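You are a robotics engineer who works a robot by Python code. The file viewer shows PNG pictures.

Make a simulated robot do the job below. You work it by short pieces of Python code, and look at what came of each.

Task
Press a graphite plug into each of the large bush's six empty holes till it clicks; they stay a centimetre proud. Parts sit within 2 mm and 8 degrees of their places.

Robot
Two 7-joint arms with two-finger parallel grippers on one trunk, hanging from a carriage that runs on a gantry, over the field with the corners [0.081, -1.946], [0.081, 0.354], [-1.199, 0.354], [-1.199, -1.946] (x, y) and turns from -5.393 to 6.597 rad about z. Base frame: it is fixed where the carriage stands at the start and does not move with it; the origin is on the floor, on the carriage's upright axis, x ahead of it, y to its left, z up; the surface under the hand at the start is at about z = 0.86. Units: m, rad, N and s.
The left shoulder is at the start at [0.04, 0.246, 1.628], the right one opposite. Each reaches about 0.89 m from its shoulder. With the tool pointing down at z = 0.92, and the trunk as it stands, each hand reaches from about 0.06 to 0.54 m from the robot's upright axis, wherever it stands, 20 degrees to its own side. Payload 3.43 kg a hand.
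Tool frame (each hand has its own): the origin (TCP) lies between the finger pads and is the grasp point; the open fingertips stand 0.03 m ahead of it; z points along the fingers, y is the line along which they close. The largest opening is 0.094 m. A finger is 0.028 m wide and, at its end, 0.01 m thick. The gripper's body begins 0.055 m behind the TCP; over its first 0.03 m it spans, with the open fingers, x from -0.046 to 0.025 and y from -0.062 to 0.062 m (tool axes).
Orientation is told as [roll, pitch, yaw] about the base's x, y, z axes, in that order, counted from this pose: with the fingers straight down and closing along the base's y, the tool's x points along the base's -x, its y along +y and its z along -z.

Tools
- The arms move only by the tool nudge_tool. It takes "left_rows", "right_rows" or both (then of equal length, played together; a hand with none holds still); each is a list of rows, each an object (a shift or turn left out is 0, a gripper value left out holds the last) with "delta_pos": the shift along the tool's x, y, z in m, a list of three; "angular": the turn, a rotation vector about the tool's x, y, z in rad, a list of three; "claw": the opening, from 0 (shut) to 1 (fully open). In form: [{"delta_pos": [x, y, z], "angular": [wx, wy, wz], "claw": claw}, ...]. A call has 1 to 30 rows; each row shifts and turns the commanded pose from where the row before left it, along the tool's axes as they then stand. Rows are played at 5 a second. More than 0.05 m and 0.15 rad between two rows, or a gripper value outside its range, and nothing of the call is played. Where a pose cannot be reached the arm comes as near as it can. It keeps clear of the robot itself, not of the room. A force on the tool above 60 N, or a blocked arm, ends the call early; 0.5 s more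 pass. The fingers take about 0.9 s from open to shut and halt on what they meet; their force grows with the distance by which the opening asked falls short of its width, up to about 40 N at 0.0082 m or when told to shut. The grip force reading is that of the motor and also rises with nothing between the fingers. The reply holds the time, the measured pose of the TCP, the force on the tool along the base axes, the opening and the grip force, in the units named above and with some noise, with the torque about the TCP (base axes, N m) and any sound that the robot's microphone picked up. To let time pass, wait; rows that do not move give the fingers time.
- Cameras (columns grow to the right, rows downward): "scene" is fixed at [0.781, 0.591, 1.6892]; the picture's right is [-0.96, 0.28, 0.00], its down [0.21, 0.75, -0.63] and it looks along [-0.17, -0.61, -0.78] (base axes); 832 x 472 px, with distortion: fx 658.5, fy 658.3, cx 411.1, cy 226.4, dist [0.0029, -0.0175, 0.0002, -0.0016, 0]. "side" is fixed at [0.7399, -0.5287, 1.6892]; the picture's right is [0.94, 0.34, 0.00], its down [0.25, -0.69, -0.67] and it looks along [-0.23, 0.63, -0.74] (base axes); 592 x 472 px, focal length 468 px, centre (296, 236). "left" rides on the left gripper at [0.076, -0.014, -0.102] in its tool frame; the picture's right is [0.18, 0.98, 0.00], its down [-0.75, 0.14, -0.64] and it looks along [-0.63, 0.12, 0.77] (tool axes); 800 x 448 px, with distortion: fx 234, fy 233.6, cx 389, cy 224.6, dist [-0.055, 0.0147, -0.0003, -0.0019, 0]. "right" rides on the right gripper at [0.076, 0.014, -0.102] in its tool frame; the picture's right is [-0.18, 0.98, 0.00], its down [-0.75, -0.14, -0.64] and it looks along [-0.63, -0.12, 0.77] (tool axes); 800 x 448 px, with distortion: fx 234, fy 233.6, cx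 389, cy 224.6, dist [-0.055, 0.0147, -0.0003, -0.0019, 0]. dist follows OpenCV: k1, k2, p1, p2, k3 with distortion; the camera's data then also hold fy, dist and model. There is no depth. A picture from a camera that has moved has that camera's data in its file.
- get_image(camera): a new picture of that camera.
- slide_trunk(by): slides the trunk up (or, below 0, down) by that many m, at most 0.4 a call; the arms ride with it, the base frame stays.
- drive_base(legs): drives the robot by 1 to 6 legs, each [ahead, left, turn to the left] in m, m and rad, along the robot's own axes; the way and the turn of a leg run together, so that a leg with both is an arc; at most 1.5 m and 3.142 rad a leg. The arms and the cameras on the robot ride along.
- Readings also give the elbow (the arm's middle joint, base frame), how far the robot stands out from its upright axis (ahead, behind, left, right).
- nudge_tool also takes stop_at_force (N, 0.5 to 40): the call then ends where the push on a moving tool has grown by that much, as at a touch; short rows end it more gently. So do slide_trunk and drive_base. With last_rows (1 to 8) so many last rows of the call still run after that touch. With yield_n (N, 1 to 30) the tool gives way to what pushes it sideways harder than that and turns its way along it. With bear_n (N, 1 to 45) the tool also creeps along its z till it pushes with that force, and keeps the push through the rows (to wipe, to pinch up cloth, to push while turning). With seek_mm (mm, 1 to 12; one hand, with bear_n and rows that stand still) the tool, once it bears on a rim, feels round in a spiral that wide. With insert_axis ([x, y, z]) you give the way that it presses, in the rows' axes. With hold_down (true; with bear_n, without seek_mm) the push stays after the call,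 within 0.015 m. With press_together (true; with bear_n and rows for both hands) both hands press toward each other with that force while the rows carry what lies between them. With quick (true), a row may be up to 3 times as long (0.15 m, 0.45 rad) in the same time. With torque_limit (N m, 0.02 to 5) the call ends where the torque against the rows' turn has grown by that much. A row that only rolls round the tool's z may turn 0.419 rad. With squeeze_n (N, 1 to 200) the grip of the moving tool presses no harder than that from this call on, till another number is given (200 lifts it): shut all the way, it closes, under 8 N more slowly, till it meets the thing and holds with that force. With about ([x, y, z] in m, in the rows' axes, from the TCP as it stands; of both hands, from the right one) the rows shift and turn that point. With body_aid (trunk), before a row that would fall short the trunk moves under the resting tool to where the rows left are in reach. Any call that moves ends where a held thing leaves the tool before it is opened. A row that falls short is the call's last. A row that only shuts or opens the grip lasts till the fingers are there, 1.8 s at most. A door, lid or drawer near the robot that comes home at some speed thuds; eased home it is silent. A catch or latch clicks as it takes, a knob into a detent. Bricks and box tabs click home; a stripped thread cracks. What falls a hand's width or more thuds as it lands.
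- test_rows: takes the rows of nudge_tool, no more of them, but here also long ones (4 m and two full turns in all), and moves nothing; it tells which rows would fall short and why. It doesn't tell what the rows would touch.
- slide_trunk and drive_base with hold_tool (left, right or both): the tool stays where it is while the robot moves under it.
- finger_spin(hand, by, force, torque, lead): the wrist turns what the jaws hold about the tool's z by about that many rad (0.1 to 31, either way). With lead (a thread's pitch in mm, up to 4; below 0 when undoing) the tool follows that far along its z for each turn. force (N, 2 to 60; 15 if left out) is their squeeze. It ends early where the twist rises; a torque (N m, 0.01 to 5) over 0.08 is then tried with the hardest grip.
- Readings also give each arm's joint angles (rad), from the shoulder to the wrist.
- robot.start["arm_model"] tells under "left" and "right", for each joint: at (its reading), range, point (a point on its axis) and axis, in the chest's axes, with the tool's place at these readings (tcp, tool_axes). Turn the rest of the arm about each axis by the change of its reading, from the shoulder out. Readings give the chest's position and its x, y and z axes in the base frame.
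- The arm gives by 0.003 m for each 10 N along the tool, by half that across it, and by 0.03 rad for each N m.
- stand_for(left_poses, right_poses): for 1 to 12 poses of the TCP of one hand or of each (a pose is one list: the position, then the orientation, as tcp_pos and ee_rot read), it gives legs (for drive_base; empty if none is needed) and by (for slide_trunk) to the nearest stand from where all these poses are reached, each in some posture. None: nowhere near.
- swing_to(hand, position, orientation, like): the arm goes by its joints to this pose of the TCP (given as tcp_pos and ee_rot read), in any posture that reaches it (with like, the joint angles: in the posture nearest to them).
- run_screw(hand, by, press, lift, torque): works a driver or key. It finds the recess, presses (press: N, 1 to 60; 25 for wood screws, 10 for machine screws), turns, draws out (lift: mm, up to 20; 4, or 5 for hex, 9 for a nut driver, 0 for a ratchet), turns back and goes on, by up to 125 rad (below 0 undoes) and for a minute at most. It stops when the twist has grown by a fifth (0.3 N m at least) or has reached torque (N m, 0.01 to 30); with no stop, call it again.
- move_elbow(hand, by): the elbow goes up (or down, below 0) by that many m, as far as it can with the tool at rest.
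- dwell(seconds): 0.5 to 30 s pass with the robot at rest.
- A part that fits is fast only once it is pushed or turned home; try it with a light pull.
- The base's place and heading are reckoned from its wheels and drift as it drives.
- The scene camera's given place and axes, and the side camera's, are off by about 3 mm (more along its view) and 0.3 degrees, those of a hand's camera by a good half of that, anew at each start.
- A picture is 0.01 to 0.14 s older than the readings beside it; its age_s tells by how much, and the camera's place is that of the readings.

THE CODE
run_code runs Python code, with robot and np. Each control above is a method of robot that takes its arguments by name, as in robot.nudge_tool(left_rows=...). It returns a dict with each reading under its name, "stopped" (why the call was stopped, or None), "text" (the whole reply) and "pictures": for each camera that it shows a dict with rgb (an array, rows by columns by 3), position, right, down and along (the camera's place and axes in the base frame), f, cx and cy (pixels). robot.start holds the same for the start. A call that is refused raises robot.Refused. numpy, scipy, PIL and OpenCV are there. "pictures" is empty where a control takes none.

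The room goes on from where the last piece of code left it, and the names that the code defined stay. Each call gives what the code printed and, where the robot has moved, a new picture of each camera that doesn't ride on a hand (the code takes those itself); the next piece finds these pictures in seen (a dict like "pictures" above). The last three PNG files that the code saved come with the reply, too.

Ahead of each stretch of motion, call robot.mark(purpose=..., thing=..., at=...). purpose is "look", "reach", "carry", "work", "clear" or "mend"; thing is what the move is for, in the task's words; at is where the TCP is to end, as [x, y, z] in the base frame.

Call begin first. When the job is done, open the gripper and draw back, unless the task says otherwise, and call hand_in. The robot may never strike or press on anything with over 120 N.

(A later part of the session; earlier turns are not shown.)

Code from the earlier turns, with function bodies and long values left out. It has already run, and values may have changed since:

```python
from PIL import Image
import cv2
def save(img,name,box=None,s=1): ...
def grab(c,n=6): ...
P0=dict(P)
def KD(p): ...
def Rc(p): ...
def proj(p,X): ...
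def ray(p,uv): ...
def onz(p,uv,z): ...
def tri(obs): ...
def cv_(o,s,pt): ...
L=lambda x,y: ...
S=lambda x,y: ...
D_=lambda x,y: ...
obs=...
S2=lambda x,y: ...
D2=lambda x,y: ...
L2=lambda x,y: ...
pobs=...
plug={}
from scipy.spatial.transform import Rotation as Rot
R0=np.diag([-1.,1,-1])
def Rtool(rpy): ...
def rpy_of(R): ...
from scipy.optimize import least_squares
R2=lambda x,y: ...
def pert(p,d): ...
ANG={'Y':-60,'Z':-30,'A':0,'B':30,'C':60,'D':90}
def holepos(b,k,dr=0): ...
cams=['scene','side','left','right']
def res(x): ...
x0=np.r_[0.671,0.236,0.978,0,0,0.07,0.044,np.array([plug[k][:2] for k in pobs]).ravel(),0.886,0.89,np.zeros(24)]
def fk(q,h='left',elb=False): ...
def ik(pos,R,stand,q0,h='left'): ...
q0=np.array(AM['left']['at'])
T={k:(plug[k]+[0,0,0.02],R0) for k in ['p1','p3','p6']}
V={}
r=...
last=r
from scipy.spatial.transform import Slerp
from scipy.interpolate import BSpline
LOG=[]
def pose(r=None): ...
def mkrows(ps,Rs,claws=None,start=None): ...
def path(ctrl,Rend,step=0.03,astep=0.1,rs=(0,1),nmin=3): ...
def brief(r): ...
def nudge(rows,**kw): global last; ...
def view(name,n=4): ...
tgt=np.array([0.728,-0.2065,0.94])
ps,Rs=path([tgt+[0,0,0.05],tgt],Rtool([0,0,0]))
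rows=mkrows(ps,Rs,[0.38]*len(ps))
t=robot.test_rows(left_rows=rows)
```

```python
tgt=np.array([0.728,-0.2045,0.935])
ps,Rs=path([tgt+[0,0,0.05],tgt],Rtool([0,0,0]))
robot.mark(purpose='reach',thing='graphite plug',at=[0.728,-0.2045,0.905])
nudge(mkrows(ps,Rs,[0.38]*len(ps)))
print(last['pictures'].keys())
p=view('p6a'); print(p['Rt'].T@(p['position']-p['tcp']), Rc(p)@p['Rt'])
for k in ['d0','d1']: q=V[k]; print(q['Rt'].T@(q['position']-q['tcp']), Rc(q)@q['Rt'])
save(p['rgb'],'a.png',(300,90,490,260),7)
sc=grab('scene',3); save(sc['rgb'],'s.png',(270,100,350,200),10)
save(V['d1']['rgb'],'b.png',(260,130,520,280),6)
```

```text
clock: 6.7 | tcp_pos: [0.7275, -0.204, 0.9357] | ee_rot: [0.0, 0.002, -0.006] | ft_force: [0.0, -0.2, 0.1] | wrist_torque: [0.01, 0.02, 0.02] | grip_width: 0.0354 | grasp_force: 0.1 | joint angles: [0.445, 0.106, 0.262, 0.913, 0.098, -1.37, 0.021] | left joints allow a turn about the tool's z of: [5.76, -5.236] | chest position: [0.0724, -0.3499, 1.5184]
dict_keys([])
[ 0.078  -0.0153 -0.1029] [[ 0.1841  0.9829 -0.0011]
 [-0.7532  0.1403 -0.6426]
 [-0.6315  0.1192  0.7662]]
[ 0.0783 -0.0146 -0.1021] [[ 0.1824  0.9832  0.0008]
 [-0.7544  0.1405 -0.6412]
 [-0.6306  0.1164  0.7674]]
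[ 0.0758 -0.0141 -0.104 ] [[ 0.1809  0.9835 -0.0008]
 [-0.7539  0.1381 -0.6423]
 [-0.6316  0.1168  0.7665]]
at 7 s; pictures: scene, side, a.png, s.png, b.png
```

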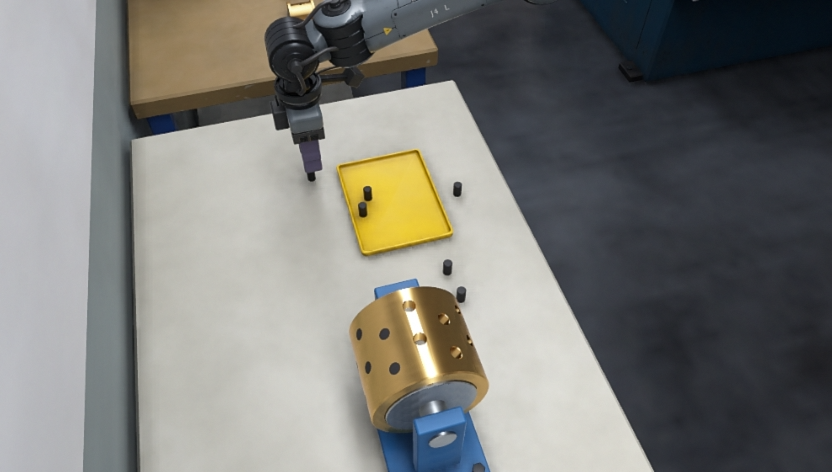

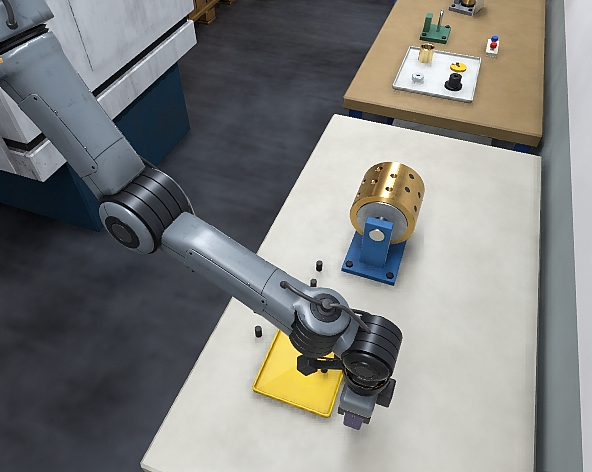

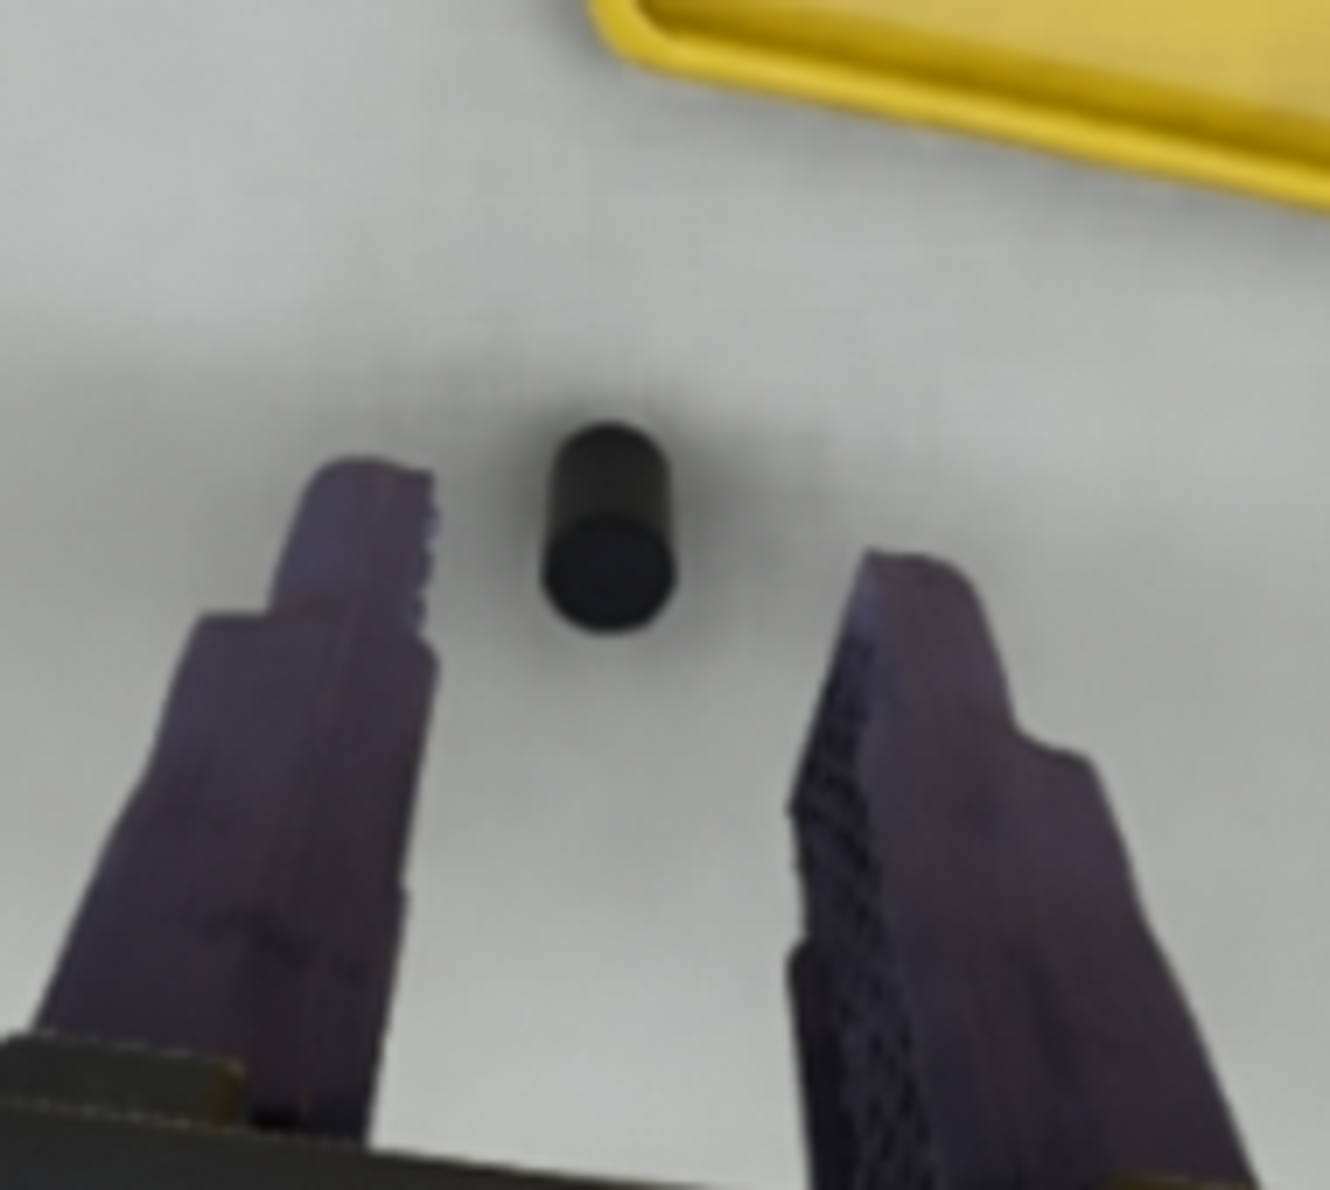

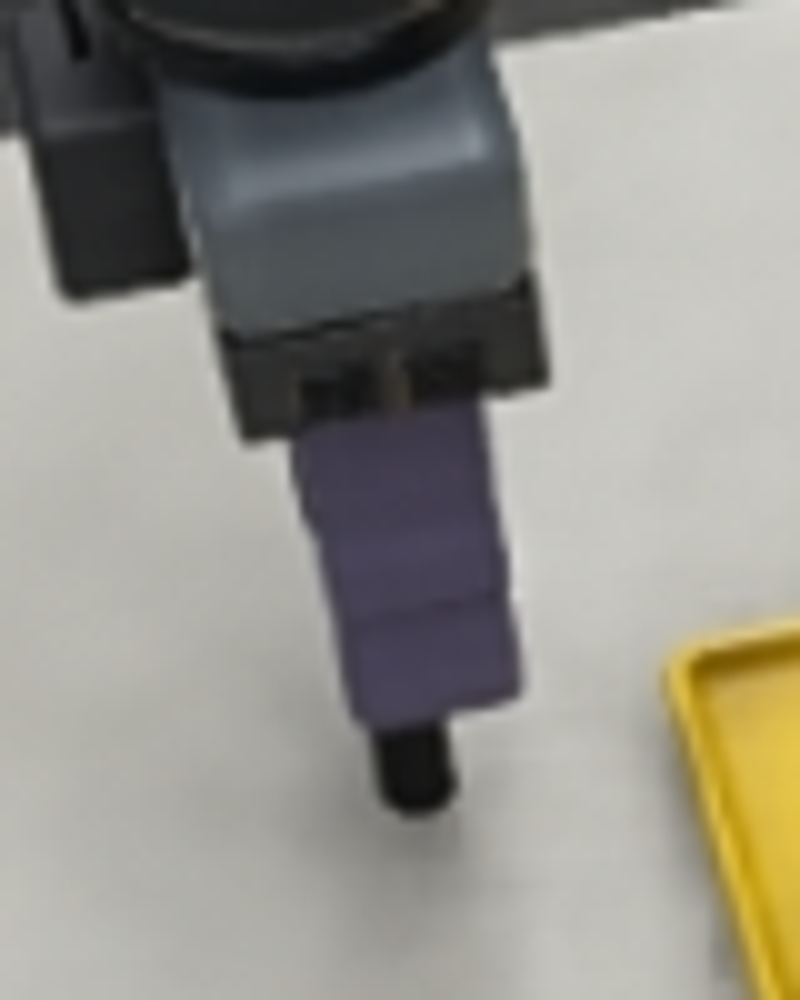

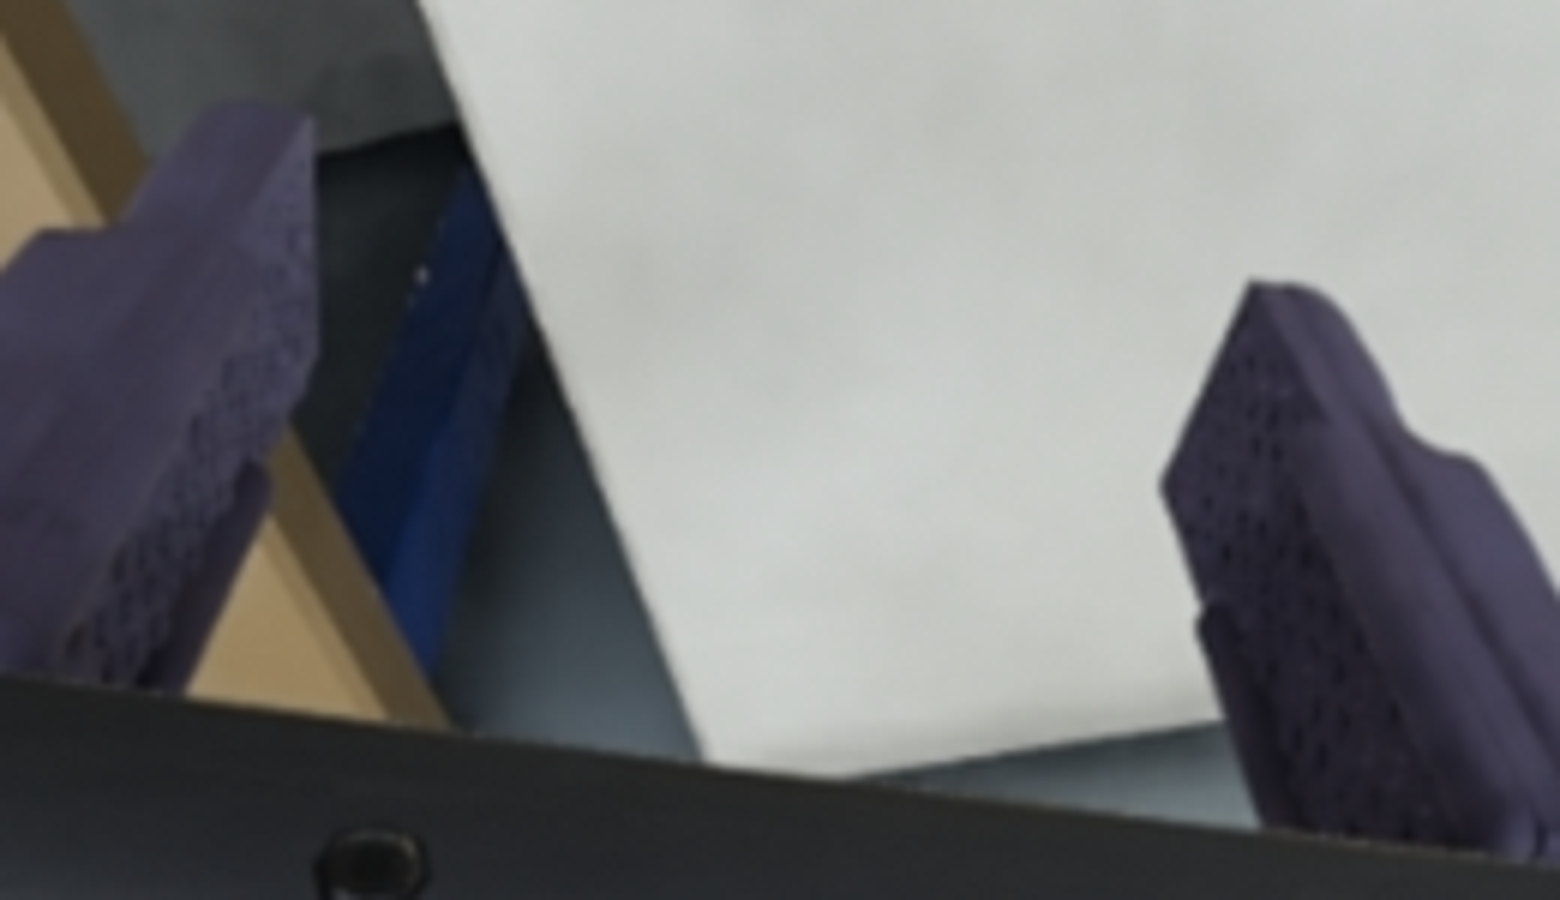

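```python
HE0={k:P0['left'][k] for k in('f','fy','cx','cy','dist')}
HE0.update(position=np.array([0.0765,-0.0144,-0.1023]),right=np.array([0.1828,0.9831,0]),down=np.array([-0.7541,0.1402,-0.6416]),along=np.array([-0.6308,0.1173,0.767]))
F1=lambda x,y:cv_((260,130),6,(x,y)); F2=lambda x,y:cv_((300,90),7,(x,y))
fobs=[(1,-0.047,F1(314,113)),(-1,-0.047,F1(320,355)),(1,0.047,F1(1252,279)),(-1,0.047,F1(1160,488)),(1,-0.0177,F2(434,471)),(1,0.0177,F2(868,548)),(-1,0.0177,F2(787,808))]
def fres(x):
    c=pert(HE0,x[:6]); r=[]
    for sx,y,uv in fobs: r+=list((proj(c,[sx*x[6],y+np.sign(y)*x[7],0.03+x[8]])[0]-uv)/0.4)
    return np.r_[r,x[:6]/[.002,.002,.003,.004,.004,.004],x[7]/0.0005,x[8]/0.0005]
s=least_squares(fres,np.r_[np.zeros(6),0.013,0,0],x_scale=0.001); print(s.x,2*s.cost,s.fun[:14].round(1)); print(np.sqrt(np.diag(np.linalg.inv(s.jac.T@s.jac))))
HE=pert(HE0,s.x[:6]); print(HE['position'])
def camw(v,he=None):
    he=he or HE; c=dict(he); c['position']=v['tcp']+v['Rt']@he['position']
    for k in('right','down','along'): c[k]=v['Rt']@he[k]
    return c
from scipy.ndimage import map_coordinates
from scipy.spatial import ConvexHull
def basis(n):
    a=np.cross([0,1,0],n); a/=np.linalg.norm(a); return a,np.cross(n,a)
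def circ(c,n,r,N=72):
    a,b=basis(n); t=np.linspace(0,2*np.pi,N,endpoint=False)
    return c+r*(np.outer(np.cos(t),a)+np.outer(np.sin(t),b))
def cylhull(cam,top,n,r,Ln,ch=0.0007):
    pts=np.vstack([circ(top,n,r-ch),circ(top-ch*n,n,r),circ(top-(Ln-ch)*n,n,r),circ(top-Ln*n,n,r-ch)])
    uv=proj(cam,pts); h=ConvexHull(uv); return uv[h.vertices],h.equations
def edges(img,poly,N=60,w=3.5):
    g=img[...,:2].mean(2); Pp=np.vstack([poly,poly[:1]]); sl=np.r_[0,np.cumsum(np.linalg.norm(np.diff(Pp,axis=0),axis=1))]
    f=lambda s:np.array([np.interp(s%sl[-1],sl,Pp[:,j]) for j in(0,1)])
    out=[]; d=np.arange(-w,w+.01,0.1)
    for s_ in np.linspace(0,sl[-1],N,endpoint=False):
        p=f(s_); t=f(s_+.5)-f(s_-.5); nn=np.array([t[1],-t[0]]); nn/=np.linalg.norm(nn)
        if nn@(p-poly.mean(0))<0: nn=-nn
        q=p+np.outer(d,nn); x0,y0=max(int(p[0])-15,0),max(int(p[1])-15,0)
        v=map_coordinates(g[y0:y0+31,x0:x0+31],[q[:,1]-.5-y0,q[:,0]-.5-x0],order=3,mode='nearest'); gr=np.gradient(v); i=np.argmax(gr)
        if 2<i<len(d)-3: out.append(q[i])
    return np.array(out)
def overlay(img,name,box,s,polys=(),pts=()):
    im=np.array(Image.fromarray(np.clip(img,0,255).astype(np.uint8)).crop(box).resize(((box[2]-box[0])*s,(box[3]-box[1])*s),Image.BICUBIC))
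    for pl in polys: cv2.polylines(im,[np.round((pl-box[:2])*s-.5).astype(np.int32)],True,(0,255,0),1)
    for p in pts: cv2.circle(im,tuple(int(round(a)) for a in (np.array(p)-box[:2])*s-.5),2,(255,0,0),-1)
    Image.fromarray(im).save(name)
UP=np.array([0,0,1.])
v=V['p6a']; c=camw(v)
xx=np.r_[onz(c,F2(609,573),0.883),0.023]
for it in range(2):
    E=edges(v['rgb'],cylhull(c,xx[:3],UP,0.007,xx[3])[0])
    def rs(x):
        eq=cylhull(c,x[:3],UP,0.007,x[3])[1]; return (E@eq[:,:2].T+eq[:,2]).max(1)
    s=least_squares(rs,xx,x_scale=0.001,loss='soft_l1',f_scale=0.2); xx=s.x
print(xx,s.fun.std())
overlay(v['rgb'],'a.png',(365,140,410,190),18,[cylhull(c,xx[:3],UP,0.007,xx[3])[0],proj(c,circ(xx[:3],UP,0.0063))],E)
print(tri([(c,proj(c,xx[:3])[0]),(camw(V['d1']),(477.3,85.5)),(camw(V['d0']),(455,73))]))
save(V['d1']['rgb'],'b.png',(455,65,495,105),18)
```

```text
[ 0.0002  0.0014  0.0027 -0.0005 -0.0013 -0.0026  0.014   0.0011 -0.    ] 11.41603812183995 [-0.2  0.  -0.8  0.8  0.1 -0.1 -0.6  0.2  1.3  0.3 -0.4 -0.1  0.5 -1.1]
[0.0006 0.0007 0.0009 0.0038 0.0035 0.0022 0.0001 0.0002 0.0005]
[ 0.0738 -0.0137 -0.1011]
[ 0.7333 -0.2048  0.8808  0.0251] 0.12244553009382729
(array([ 0.729 , -0.2064,  0.8876]), [array([-1.22, -1.26]), array([0.43, 0.86]), array([ 0.39, -0.31])])
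at 7 s; pictures: a.png, b.png
```

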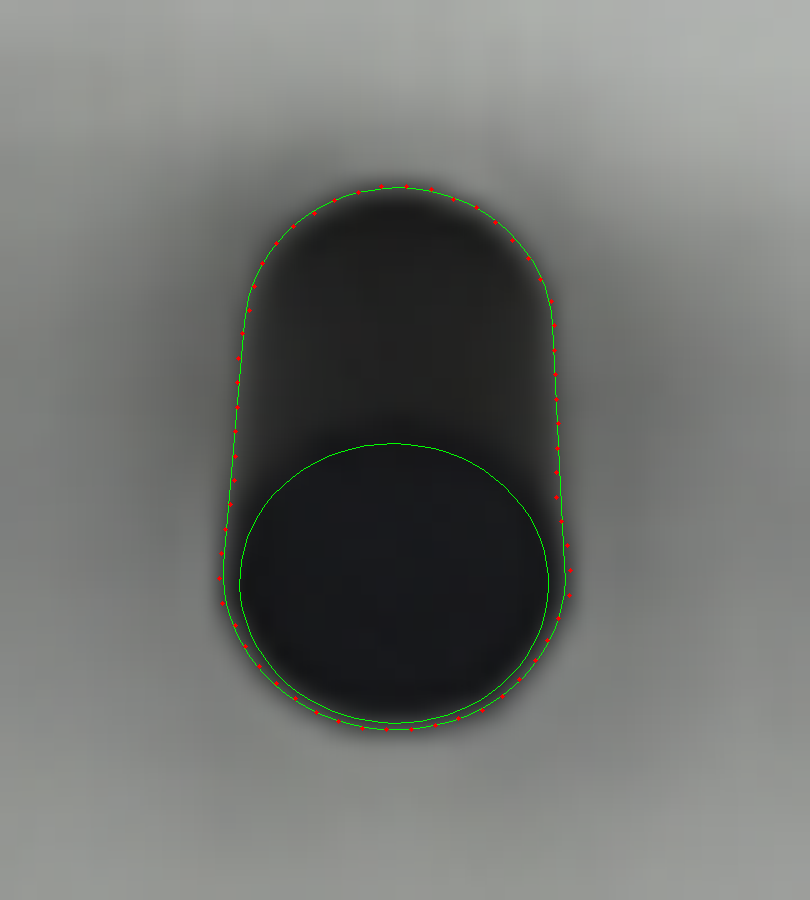

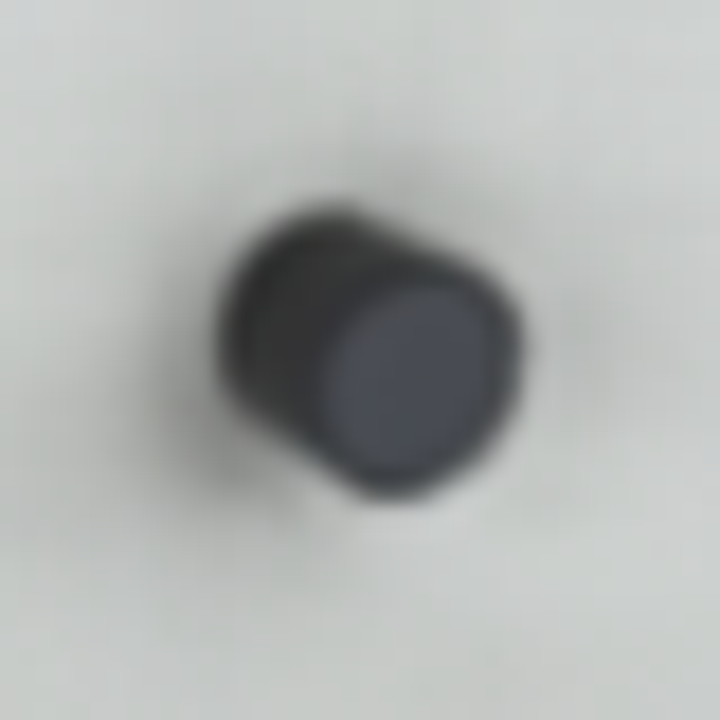

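```python
V['s0']=dict(P0['left']); V['s0']['tcp']=np.array([0.5946,0.2984,1.1924]); V['s0']['Rt']=Rtool([0,0.0005,0.0002])
uv_top=proj(c,xx[:3])[0]; uv_bot=proj(c,xx[:3]-xx[3]*UP)[0]
def res2(x):
    b=x[:7]; pl=x[7:19].reshape(6,2); zt,ztray=x[19:21]; dc=x[21:45].reshape(4,6); fa=x[45:48]; dr=x[48:51]
    he=pert(HE0,dc[2])
    Q={c:pert(P0[c],dc[i]) for i,c in enumerate(cams)}; Q['left']=camw(V['s0'],he)
    r=[]
    for k,o in obs.items():
        for c,uv in o.items(): r+=list((proj(Q[c],holepos(b,k)[0])[0]-uv)/0.25)
    for i,(k,o) in enumerate(pobs.items()):
        X=[*pl[i],ztray if k in('p4','p5') else zt]
        for c,uv in o.items(): r+=list((proj(Q[c],X)[0]-uv)/0.25)
    for i in (0,1,3):
        s=1 if i<2 else 0.6
        r+=list(dc[i]/(s*np.array([.003,.003,.005,.005,.005,.005])))
    r+=list(fres(np.r_[dc[2],fa]))
    r+=list(dr/[.003,.003,.0005])
    X=np.r_[pl[5],zt]+dr
    for k,uv in [('p6a',uv_top),('d1',(455+410/18,65+375/18)),('d0',(455,73))]:
        r+=list((proj(camw(V[k],he),X)[0]-uv)/0.4)
    fg=V['p6a']['tcp']+[0,0.0177+0.009,-0.028]-dr
    r+=list((proj(Q['scene'],fg)[0]-(313.9,171.1))/[0.3,0.7])
    return np.array(r)
s=least_squares(res2,np.r_[x0,0.014,0,0,0,0,0],x_scale=0.001); x=s.x
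sd=np.sqrt(np.diag(np.linalg.inv(s.jac.T@s.jac)))
print(2*s.cost,len(s.fun)-len(x)); print(x[:7],sd[:7]); print(x[7:19].reshape(6,2),x[19:21],sd[19]); print(x[21:45].reshape(4,6)); print(x[45:],s.fun[-8:])
print('p6',np.r_[x[17:19],x[19]]+x[48:51])
xBA=x.copy()
```

```text
83.32385861944891 102
[ 0.6699  0.2343  0.9788 -0.0031 -0.0049  0.0697  0.0439] [0.0006 0.0003 0.0009 0.0021 0.0024 0.0002 0.0002]
[[ 0.5623  0.0974]
 [ 0.5664  0.0453]
 [ 0.501  -0.1014]
 [ 0.6632 -0.098 ]
 [ 0.6473 -0.13  ]
 [ 0.7284 -0.2033]] [0.8846 0.8886] 0.001006691282690027
[[ 0.0019 -0.0025  0.005  -0.0011 -0.0012  0.0001]
 [-0.002   0.0002  0.0026 -0.0017 -0.0012 -0.0007]
 [-0.      0.0013  0.0028 -0.0012 -0.0005  0.001 ]
 [ 0.002  -0.0005  0.0005 -0.0033  0.0008 -0.0012]]
[ 0.0139  0.001  -0.0001  0.0022 -0.0018  0.0004] [ 0.2449 -1.7301 -0.1016  2.4237  0.9083  0.1599 -0.4684 -0.1552]
p6 [ 0.7306 -0.2051  0.8851]
at 7 s; pictures: none, as the robot has not moved
```

```python
HE=pert(HE0,xBA[33:39]); drift=xBA[48:51]
for i,k in enumerate(pobs): plug[k]=np.r_[xBA[7+2*i:9+2*i],xBA[20] if k in('p4','p5') else xBA[19]]+drift
bush=xBA[:7].copy(); bush[:3]+=drift
ps,Rs=path([[0.7307,-0.205,0.907]],R0)
nudge(mkrows(ps,Rs,[0.28]*len(ps)))
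v=view('p6b'); c=camw(v)
def fitplug(v,x0,r=0.007,Ln=0.024,fixz=False,n=UP,cam=None):
    c=cam or camw(v); xx=np.array(x0,float)
    for it in range(3):
        E=edges(v['rgb'],cylhull(c,xx,n,r,Ln)[0],w=5 if it==0 else 2.5)
        def rs(x):
            eq=cylhull(c,x[:3],n,r,Ln)[1]; return np.r_[(E@eq[:,:2].T+eq[:,2]).max(1),(x[2]-x0[2])*(1e4 if fixz else 0)]
        s=least_squares(rs,xx,x_scale=0.001,loss='soft_l1',f_scale=0.2); xx=s.x
    return xx,E,np.median(abs(s.fun))
for k in['p6a','p6b']:
    for fz in(False,True):
        xx,E,e=fitplug(V[k],plug['p6'],fixz=fz); print(k,fz,xx,e)
overlay(v['rgb'],'a.png',(340,140,440,230),11,[cylhull(c,xx,UP,0.007,0.024)[0]],E)
```

```text
clock: 7.7 | tcp_pos: [0.7304, -0.2033, 0.9074] | ee_rot: [0.002, 0.002, 0.003] | ft_force: [0.2, 0.9, 0.0] | wrist_torque: [0.01, -0.01, 0.01] | grip_width: 0.0266 | grasp_force: 0.1 | joint angles: [0.513, 0.119, 0.265, 0.724, 0.091, -1.25, 0.033] | left joints allow a turn about the tool's z of: [4.189, -4.014] | chest position: [0.0725, -0.3499, 1.5184]
p6a False [ 0.7323 -0.2049  0.8826] 0.103056126015872
p6a True [ 0.7311 -0.2051  0.8851] 0.19996589414802202
p6b False [ 0.7311 -0.2024  0.8826] 0.13462194380650772
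p6b True [ 0.7297 -0.2027  0.8851] 0.29707231253354394
at 8 s; pictures: scene, side, a.png
```

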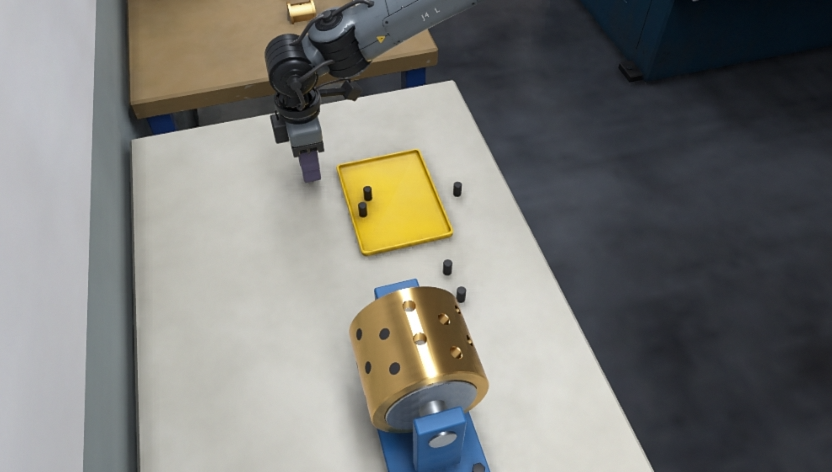

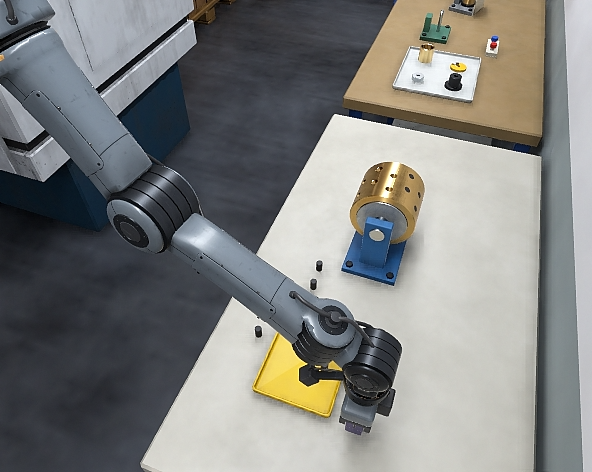

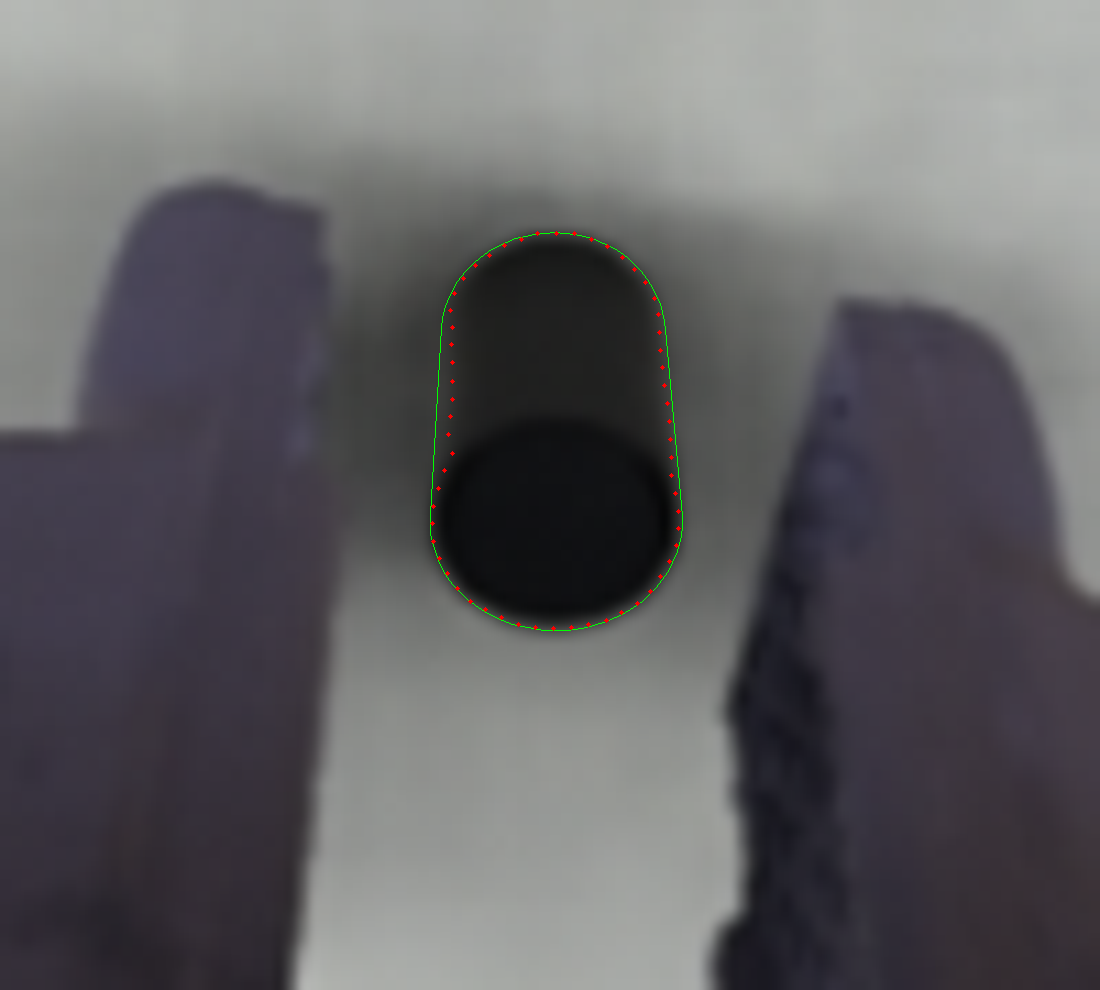

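```python
print(v['position'],v['Rt'].T@(v['position']-v['tcp']))
nudge([{'delta_pos':[0,0.0005,0.0008],'claw':0.22},{'claw':0.0},{}])
v=view('p6c'); c=camw(v); print(v['position'],v['Rt'].T@(v['position']-v['tcp']))
def gam(img,g=0.6): return 255*(np.clip(img,0,255)/255)**g
overlay(gam(v['rgb']),'a.png',(340,140,440,230),11,[cylhull(HE,np.array([0,0,0.022]),-UP,0.007,0.024)[0]])
```

```text
[ 0.6552 -0.2195  1.011 ] [ 0.0755 -0.0158 -0.1035]
clock: 9.4 | tcp_pos: [0.7311, -0.205, 0.9066] | ee_rot: [0.002, 0.002, 0.003] | ft_force: [0.4, 0.0, 0.2] | mean force: [-0.27, 0.29, 0.36] | wrist_torque: [-0.02, -0.01, -0.01] | grip_width: 0.0122 | grasp_force: 40.2 | joint angles: [0.513, 0.12, 0.265, 0.723, 0.089, -1.248, 0.033] | left joints allow a turn about the tool's z of: [4.189, -4.014] | chest position: [0.0724, -0.3499, 1.5184]
[ 0.655  -0.2192  1.0105] [ 0.0763 -0.0138 -0.1038]
at 9 s; pictures: scene, side, a.png
```

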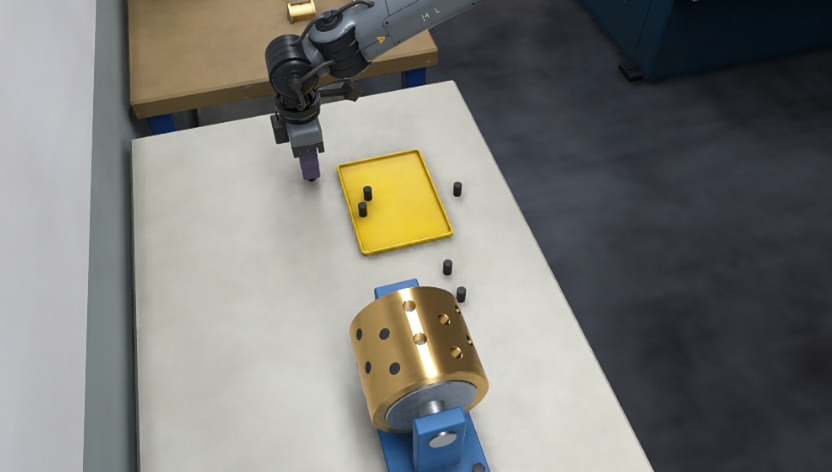

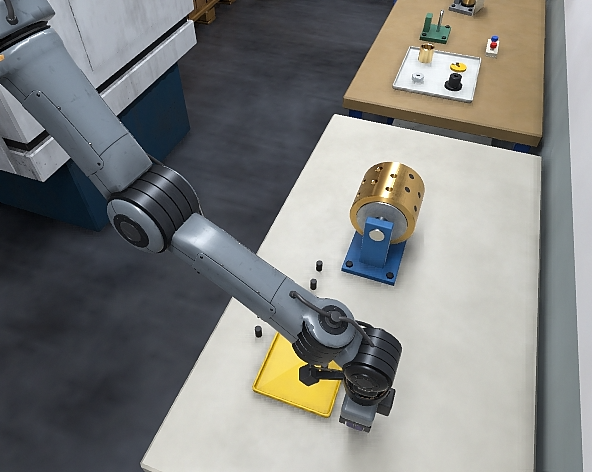

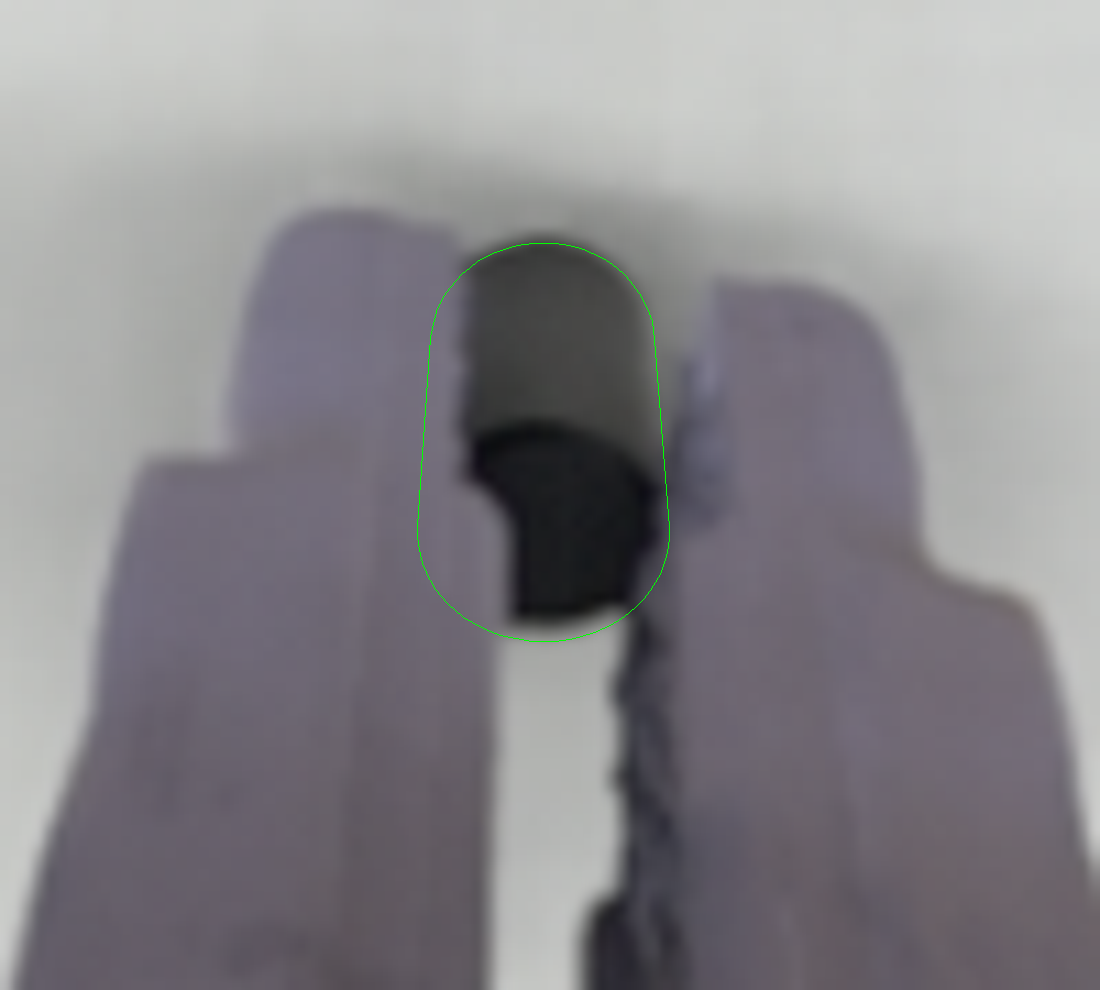

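```python
CMD=[np.array([0.7311,-0.2049,0.9061]),Rtool([0.001,0,0.005])]
def meas(r=None):
    r=r or last
    return np.array(r['left_tcp_pos'],float),Rtool(r['left_ee_rot'])
def pose(r=None): return CMD[0].copy(),CMD[1].copy()
def nudge(rows,**kw):
    global last
    r=robot.nudge_tool(left_rows=rows,**kw); last=r; LOG.append({k:v for k,v in r.items() if k!='pictures'}); brief(r)
    for w in rows:
        CMD[0]=CMD[0]+CMD[1]@np.array(w.get('delta_pos',[0,0,0])); CMD[1]=CMD[1]@Rot.from_rotvec(w.get('angular',[0,0,0])).as_matrix()
    print('   cmd',CMD[0],rpy_of(CMD[1]),'stopped:',r['stopped'])
    return r
def view(name,n=4):
    p=grab('left',n); m=meas(); p['meas']=m[0]; p['cmd']=CMD[0].copy()
    p['tcp']=(m[0]+CMD[0])/2 if np.linalg.norm(m[0]-CMD[0])<0.003 else m[0]; p['Rt']=m[1]; p['w']=last['left_grip_width']; p['q']=last['left_joint angles']; V[name]=p
    return p
def holeR(k,b=None):
    b=bush if b is None else b
    return Rtool([0,-(np.radians(ANG[k[0]])+b[4]),b[3]])
bush[4]=-0.002
h,n=holepos(bush,'A0'); print(h,n)
tgt=h+n*(0.046+0.025)
ps,Rs=path([CMD[0]+[0,0,0.12],[0.69,0.05,1.16],tgt+[0,0,0.035],tgt],holeR('A0'),step=0.045)
rows=mkrows(ps,Rs); print(ps)
t=robot.test_rows(left_rows=rows); print(t['text'])
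if 'every row is in reach' in t['text']:
    robot.mark(purpose='carry',thing='graphite plug',at=[float(a) for a in h+n*0.047])
    nudge(rows)
    v=view('A0a'); c=camw(v); print(v['position'],v['Rt'].T@(v['position']-v['tcp']))
    overlay(v['rgb'],'a.png',(290,20,560,260),5,[proj(c,circ(*holepos(bush,k),0.007)) for k in obs])
```

```text
[0.6721 0.1996 1.0489] [ 0.002 -0.     1.   ]
[[ 0.731  -0.2046  0.9182]
 [ 0.7308 -0.2028  0.9359]
 [ 0.73   -0.1981  0.9587]
 [ 0.7285 -0.1885  0.9853]
 [ 0.7259 -0.1724  1.0138]
 [ 0.7221 -0.1491  1.0417]
 [ 0.7173 -0.1193  1.0672]
 [ 0.7117 -0.0846  1.0892]
 [ 0.7057 -0.0471  1.1084]
 [ 0.6997 -0.0087  1.1257]
 [ 0.694   0.0298  1.1403]
 [ 0.6886  0.0674  1.1511]
 [ 0.6838  0.1032  1.1569]
 [ 0.6798  0.1358  1.1569]
 [ 0.6765  0.1637  1.1529]
 [ 0.674   0.1851  1.1445]
 [ 0.6726  0.1971  1.1317]
 [ 0.6723  0.1996  1.1199]]
every row is in reach
clock: 15.2 | tcp_pos: [0.6723, 0.2, 1.1194] | ee_rot: [-0.002, -0.003, -0.004] | ft_force: [0.2, 0.2, 0.2] | wrist_torque: [0.04, 0.05, 0.02] | grip_width: 0.0122 | grasp_force: 40.0 | joint angles: [0.86, 1.377, -1.15, 0.885, -1.271, 0.079, 1.461] | left joints allow a turn about the tool's z of: [4.538, -1.571] | chest position: [0.0731, -0.3504, 1.5196]
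   cmd [0.6723 0.1996 1.1199] [ 0.      0.002  -0.0031] stopped: None
[0.5962 0.1882 1.2216] [ 0.0757 -0.0121 -0.1021]
at 15 s; pictures: scene, side, a.png
```

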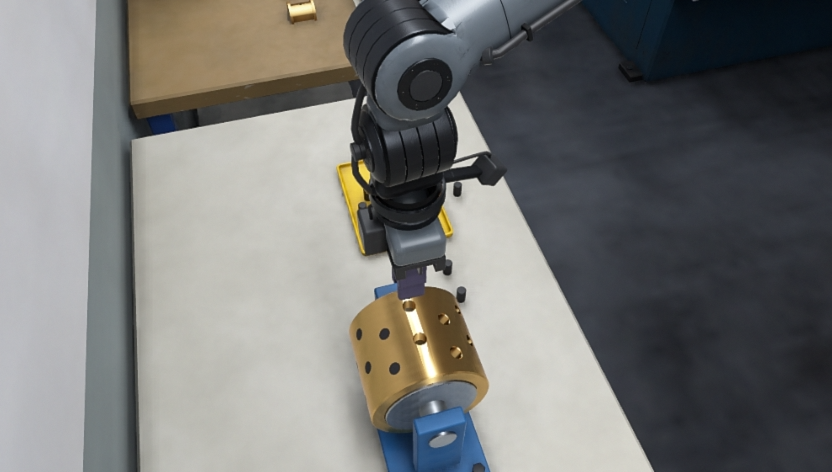

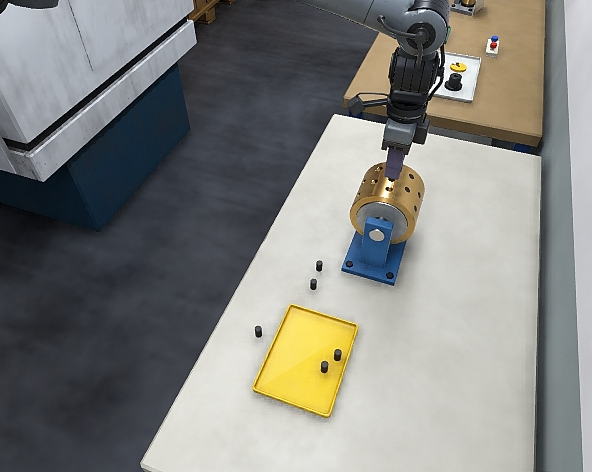

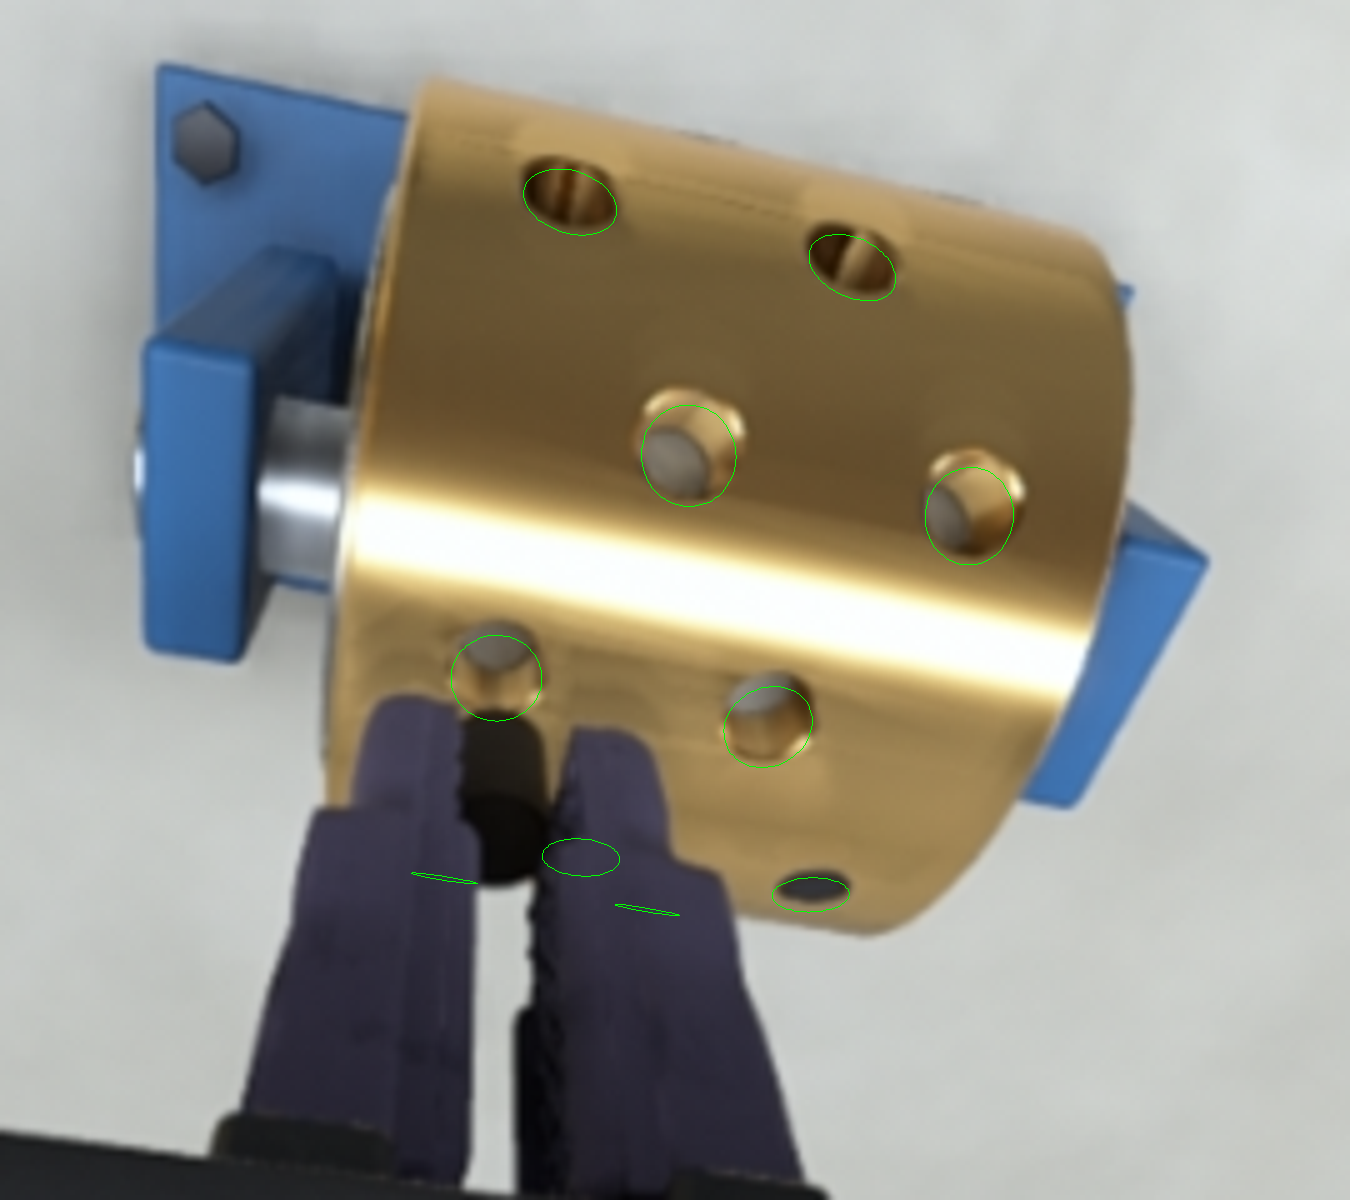

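```python
G=lambda x,y:cv_((290,20),5,(x,y))
bush[5:7]=[0.07,0.044]
def fitbush(v,o,b0=None):
    b0=bush if b0 is None else b0; c=camw(v)
    def f(x):
        b=np.r_[x,b0[5:]]
        return np.r_[np.concatenate([(proj(c,holepos(b,k,-0.0002)[0])[0]-uv)/0.3 for k,uv in o.items()]),(x-b0[:5])/[.003,.003,.0015,.006,.006]]
    s=least_squares(f,b0[:5],x_scale=0.001); print(s.x,(s.fun*0.3).round(2)[:-5],np.sqrt(np.diag(np.linalg.inv(s.jac.T@s.jac))))
    return np.r_[s.x,b0[5:]]
bA=fitbush(v,{'C0':G(571,191),'C1':G(853,257),'B0':G(689,446),'B1':G(973,505),'A0':G(497,669),'A1':G(769,719),'Z1':G(814,886)})
h,n=holepos(bA,'A0'); print(h,v['Rt'].T@(h-v['tcp']),v['Rt'].T@n)
overlay(gam(v['rgb'],0.8),'a.png',(360,85,505,205),10,[proj(c,circ(*holepos(bA,k),0.0082)) for k in obs]+[cylhull(HE,np.array([0.0004,0,0.0225]),-UP,0.007,0.024)[0]])
sd_=grab('side',3); save(sd_['rgb'],'s.png',(365,145,425,205),14)
```

```text
[ 0.6708  0.2326  0.9783 -0.0003 -0.0023] [-0.11  0.03  0.12 -0.14  0.16 -0.12 -0.26  0.09  0.09  0.15  0.17 -0.16 -0.2   0.22] [0.0002 0.0001 0.0004 0.0021 0.0042]
[0.671  0.1996 1.0483] [ 0.0015 -0.0001  0.0714] [-0.0053 -0.002  -1.    ]
at 15 s; pictures: a.png, s.png
```

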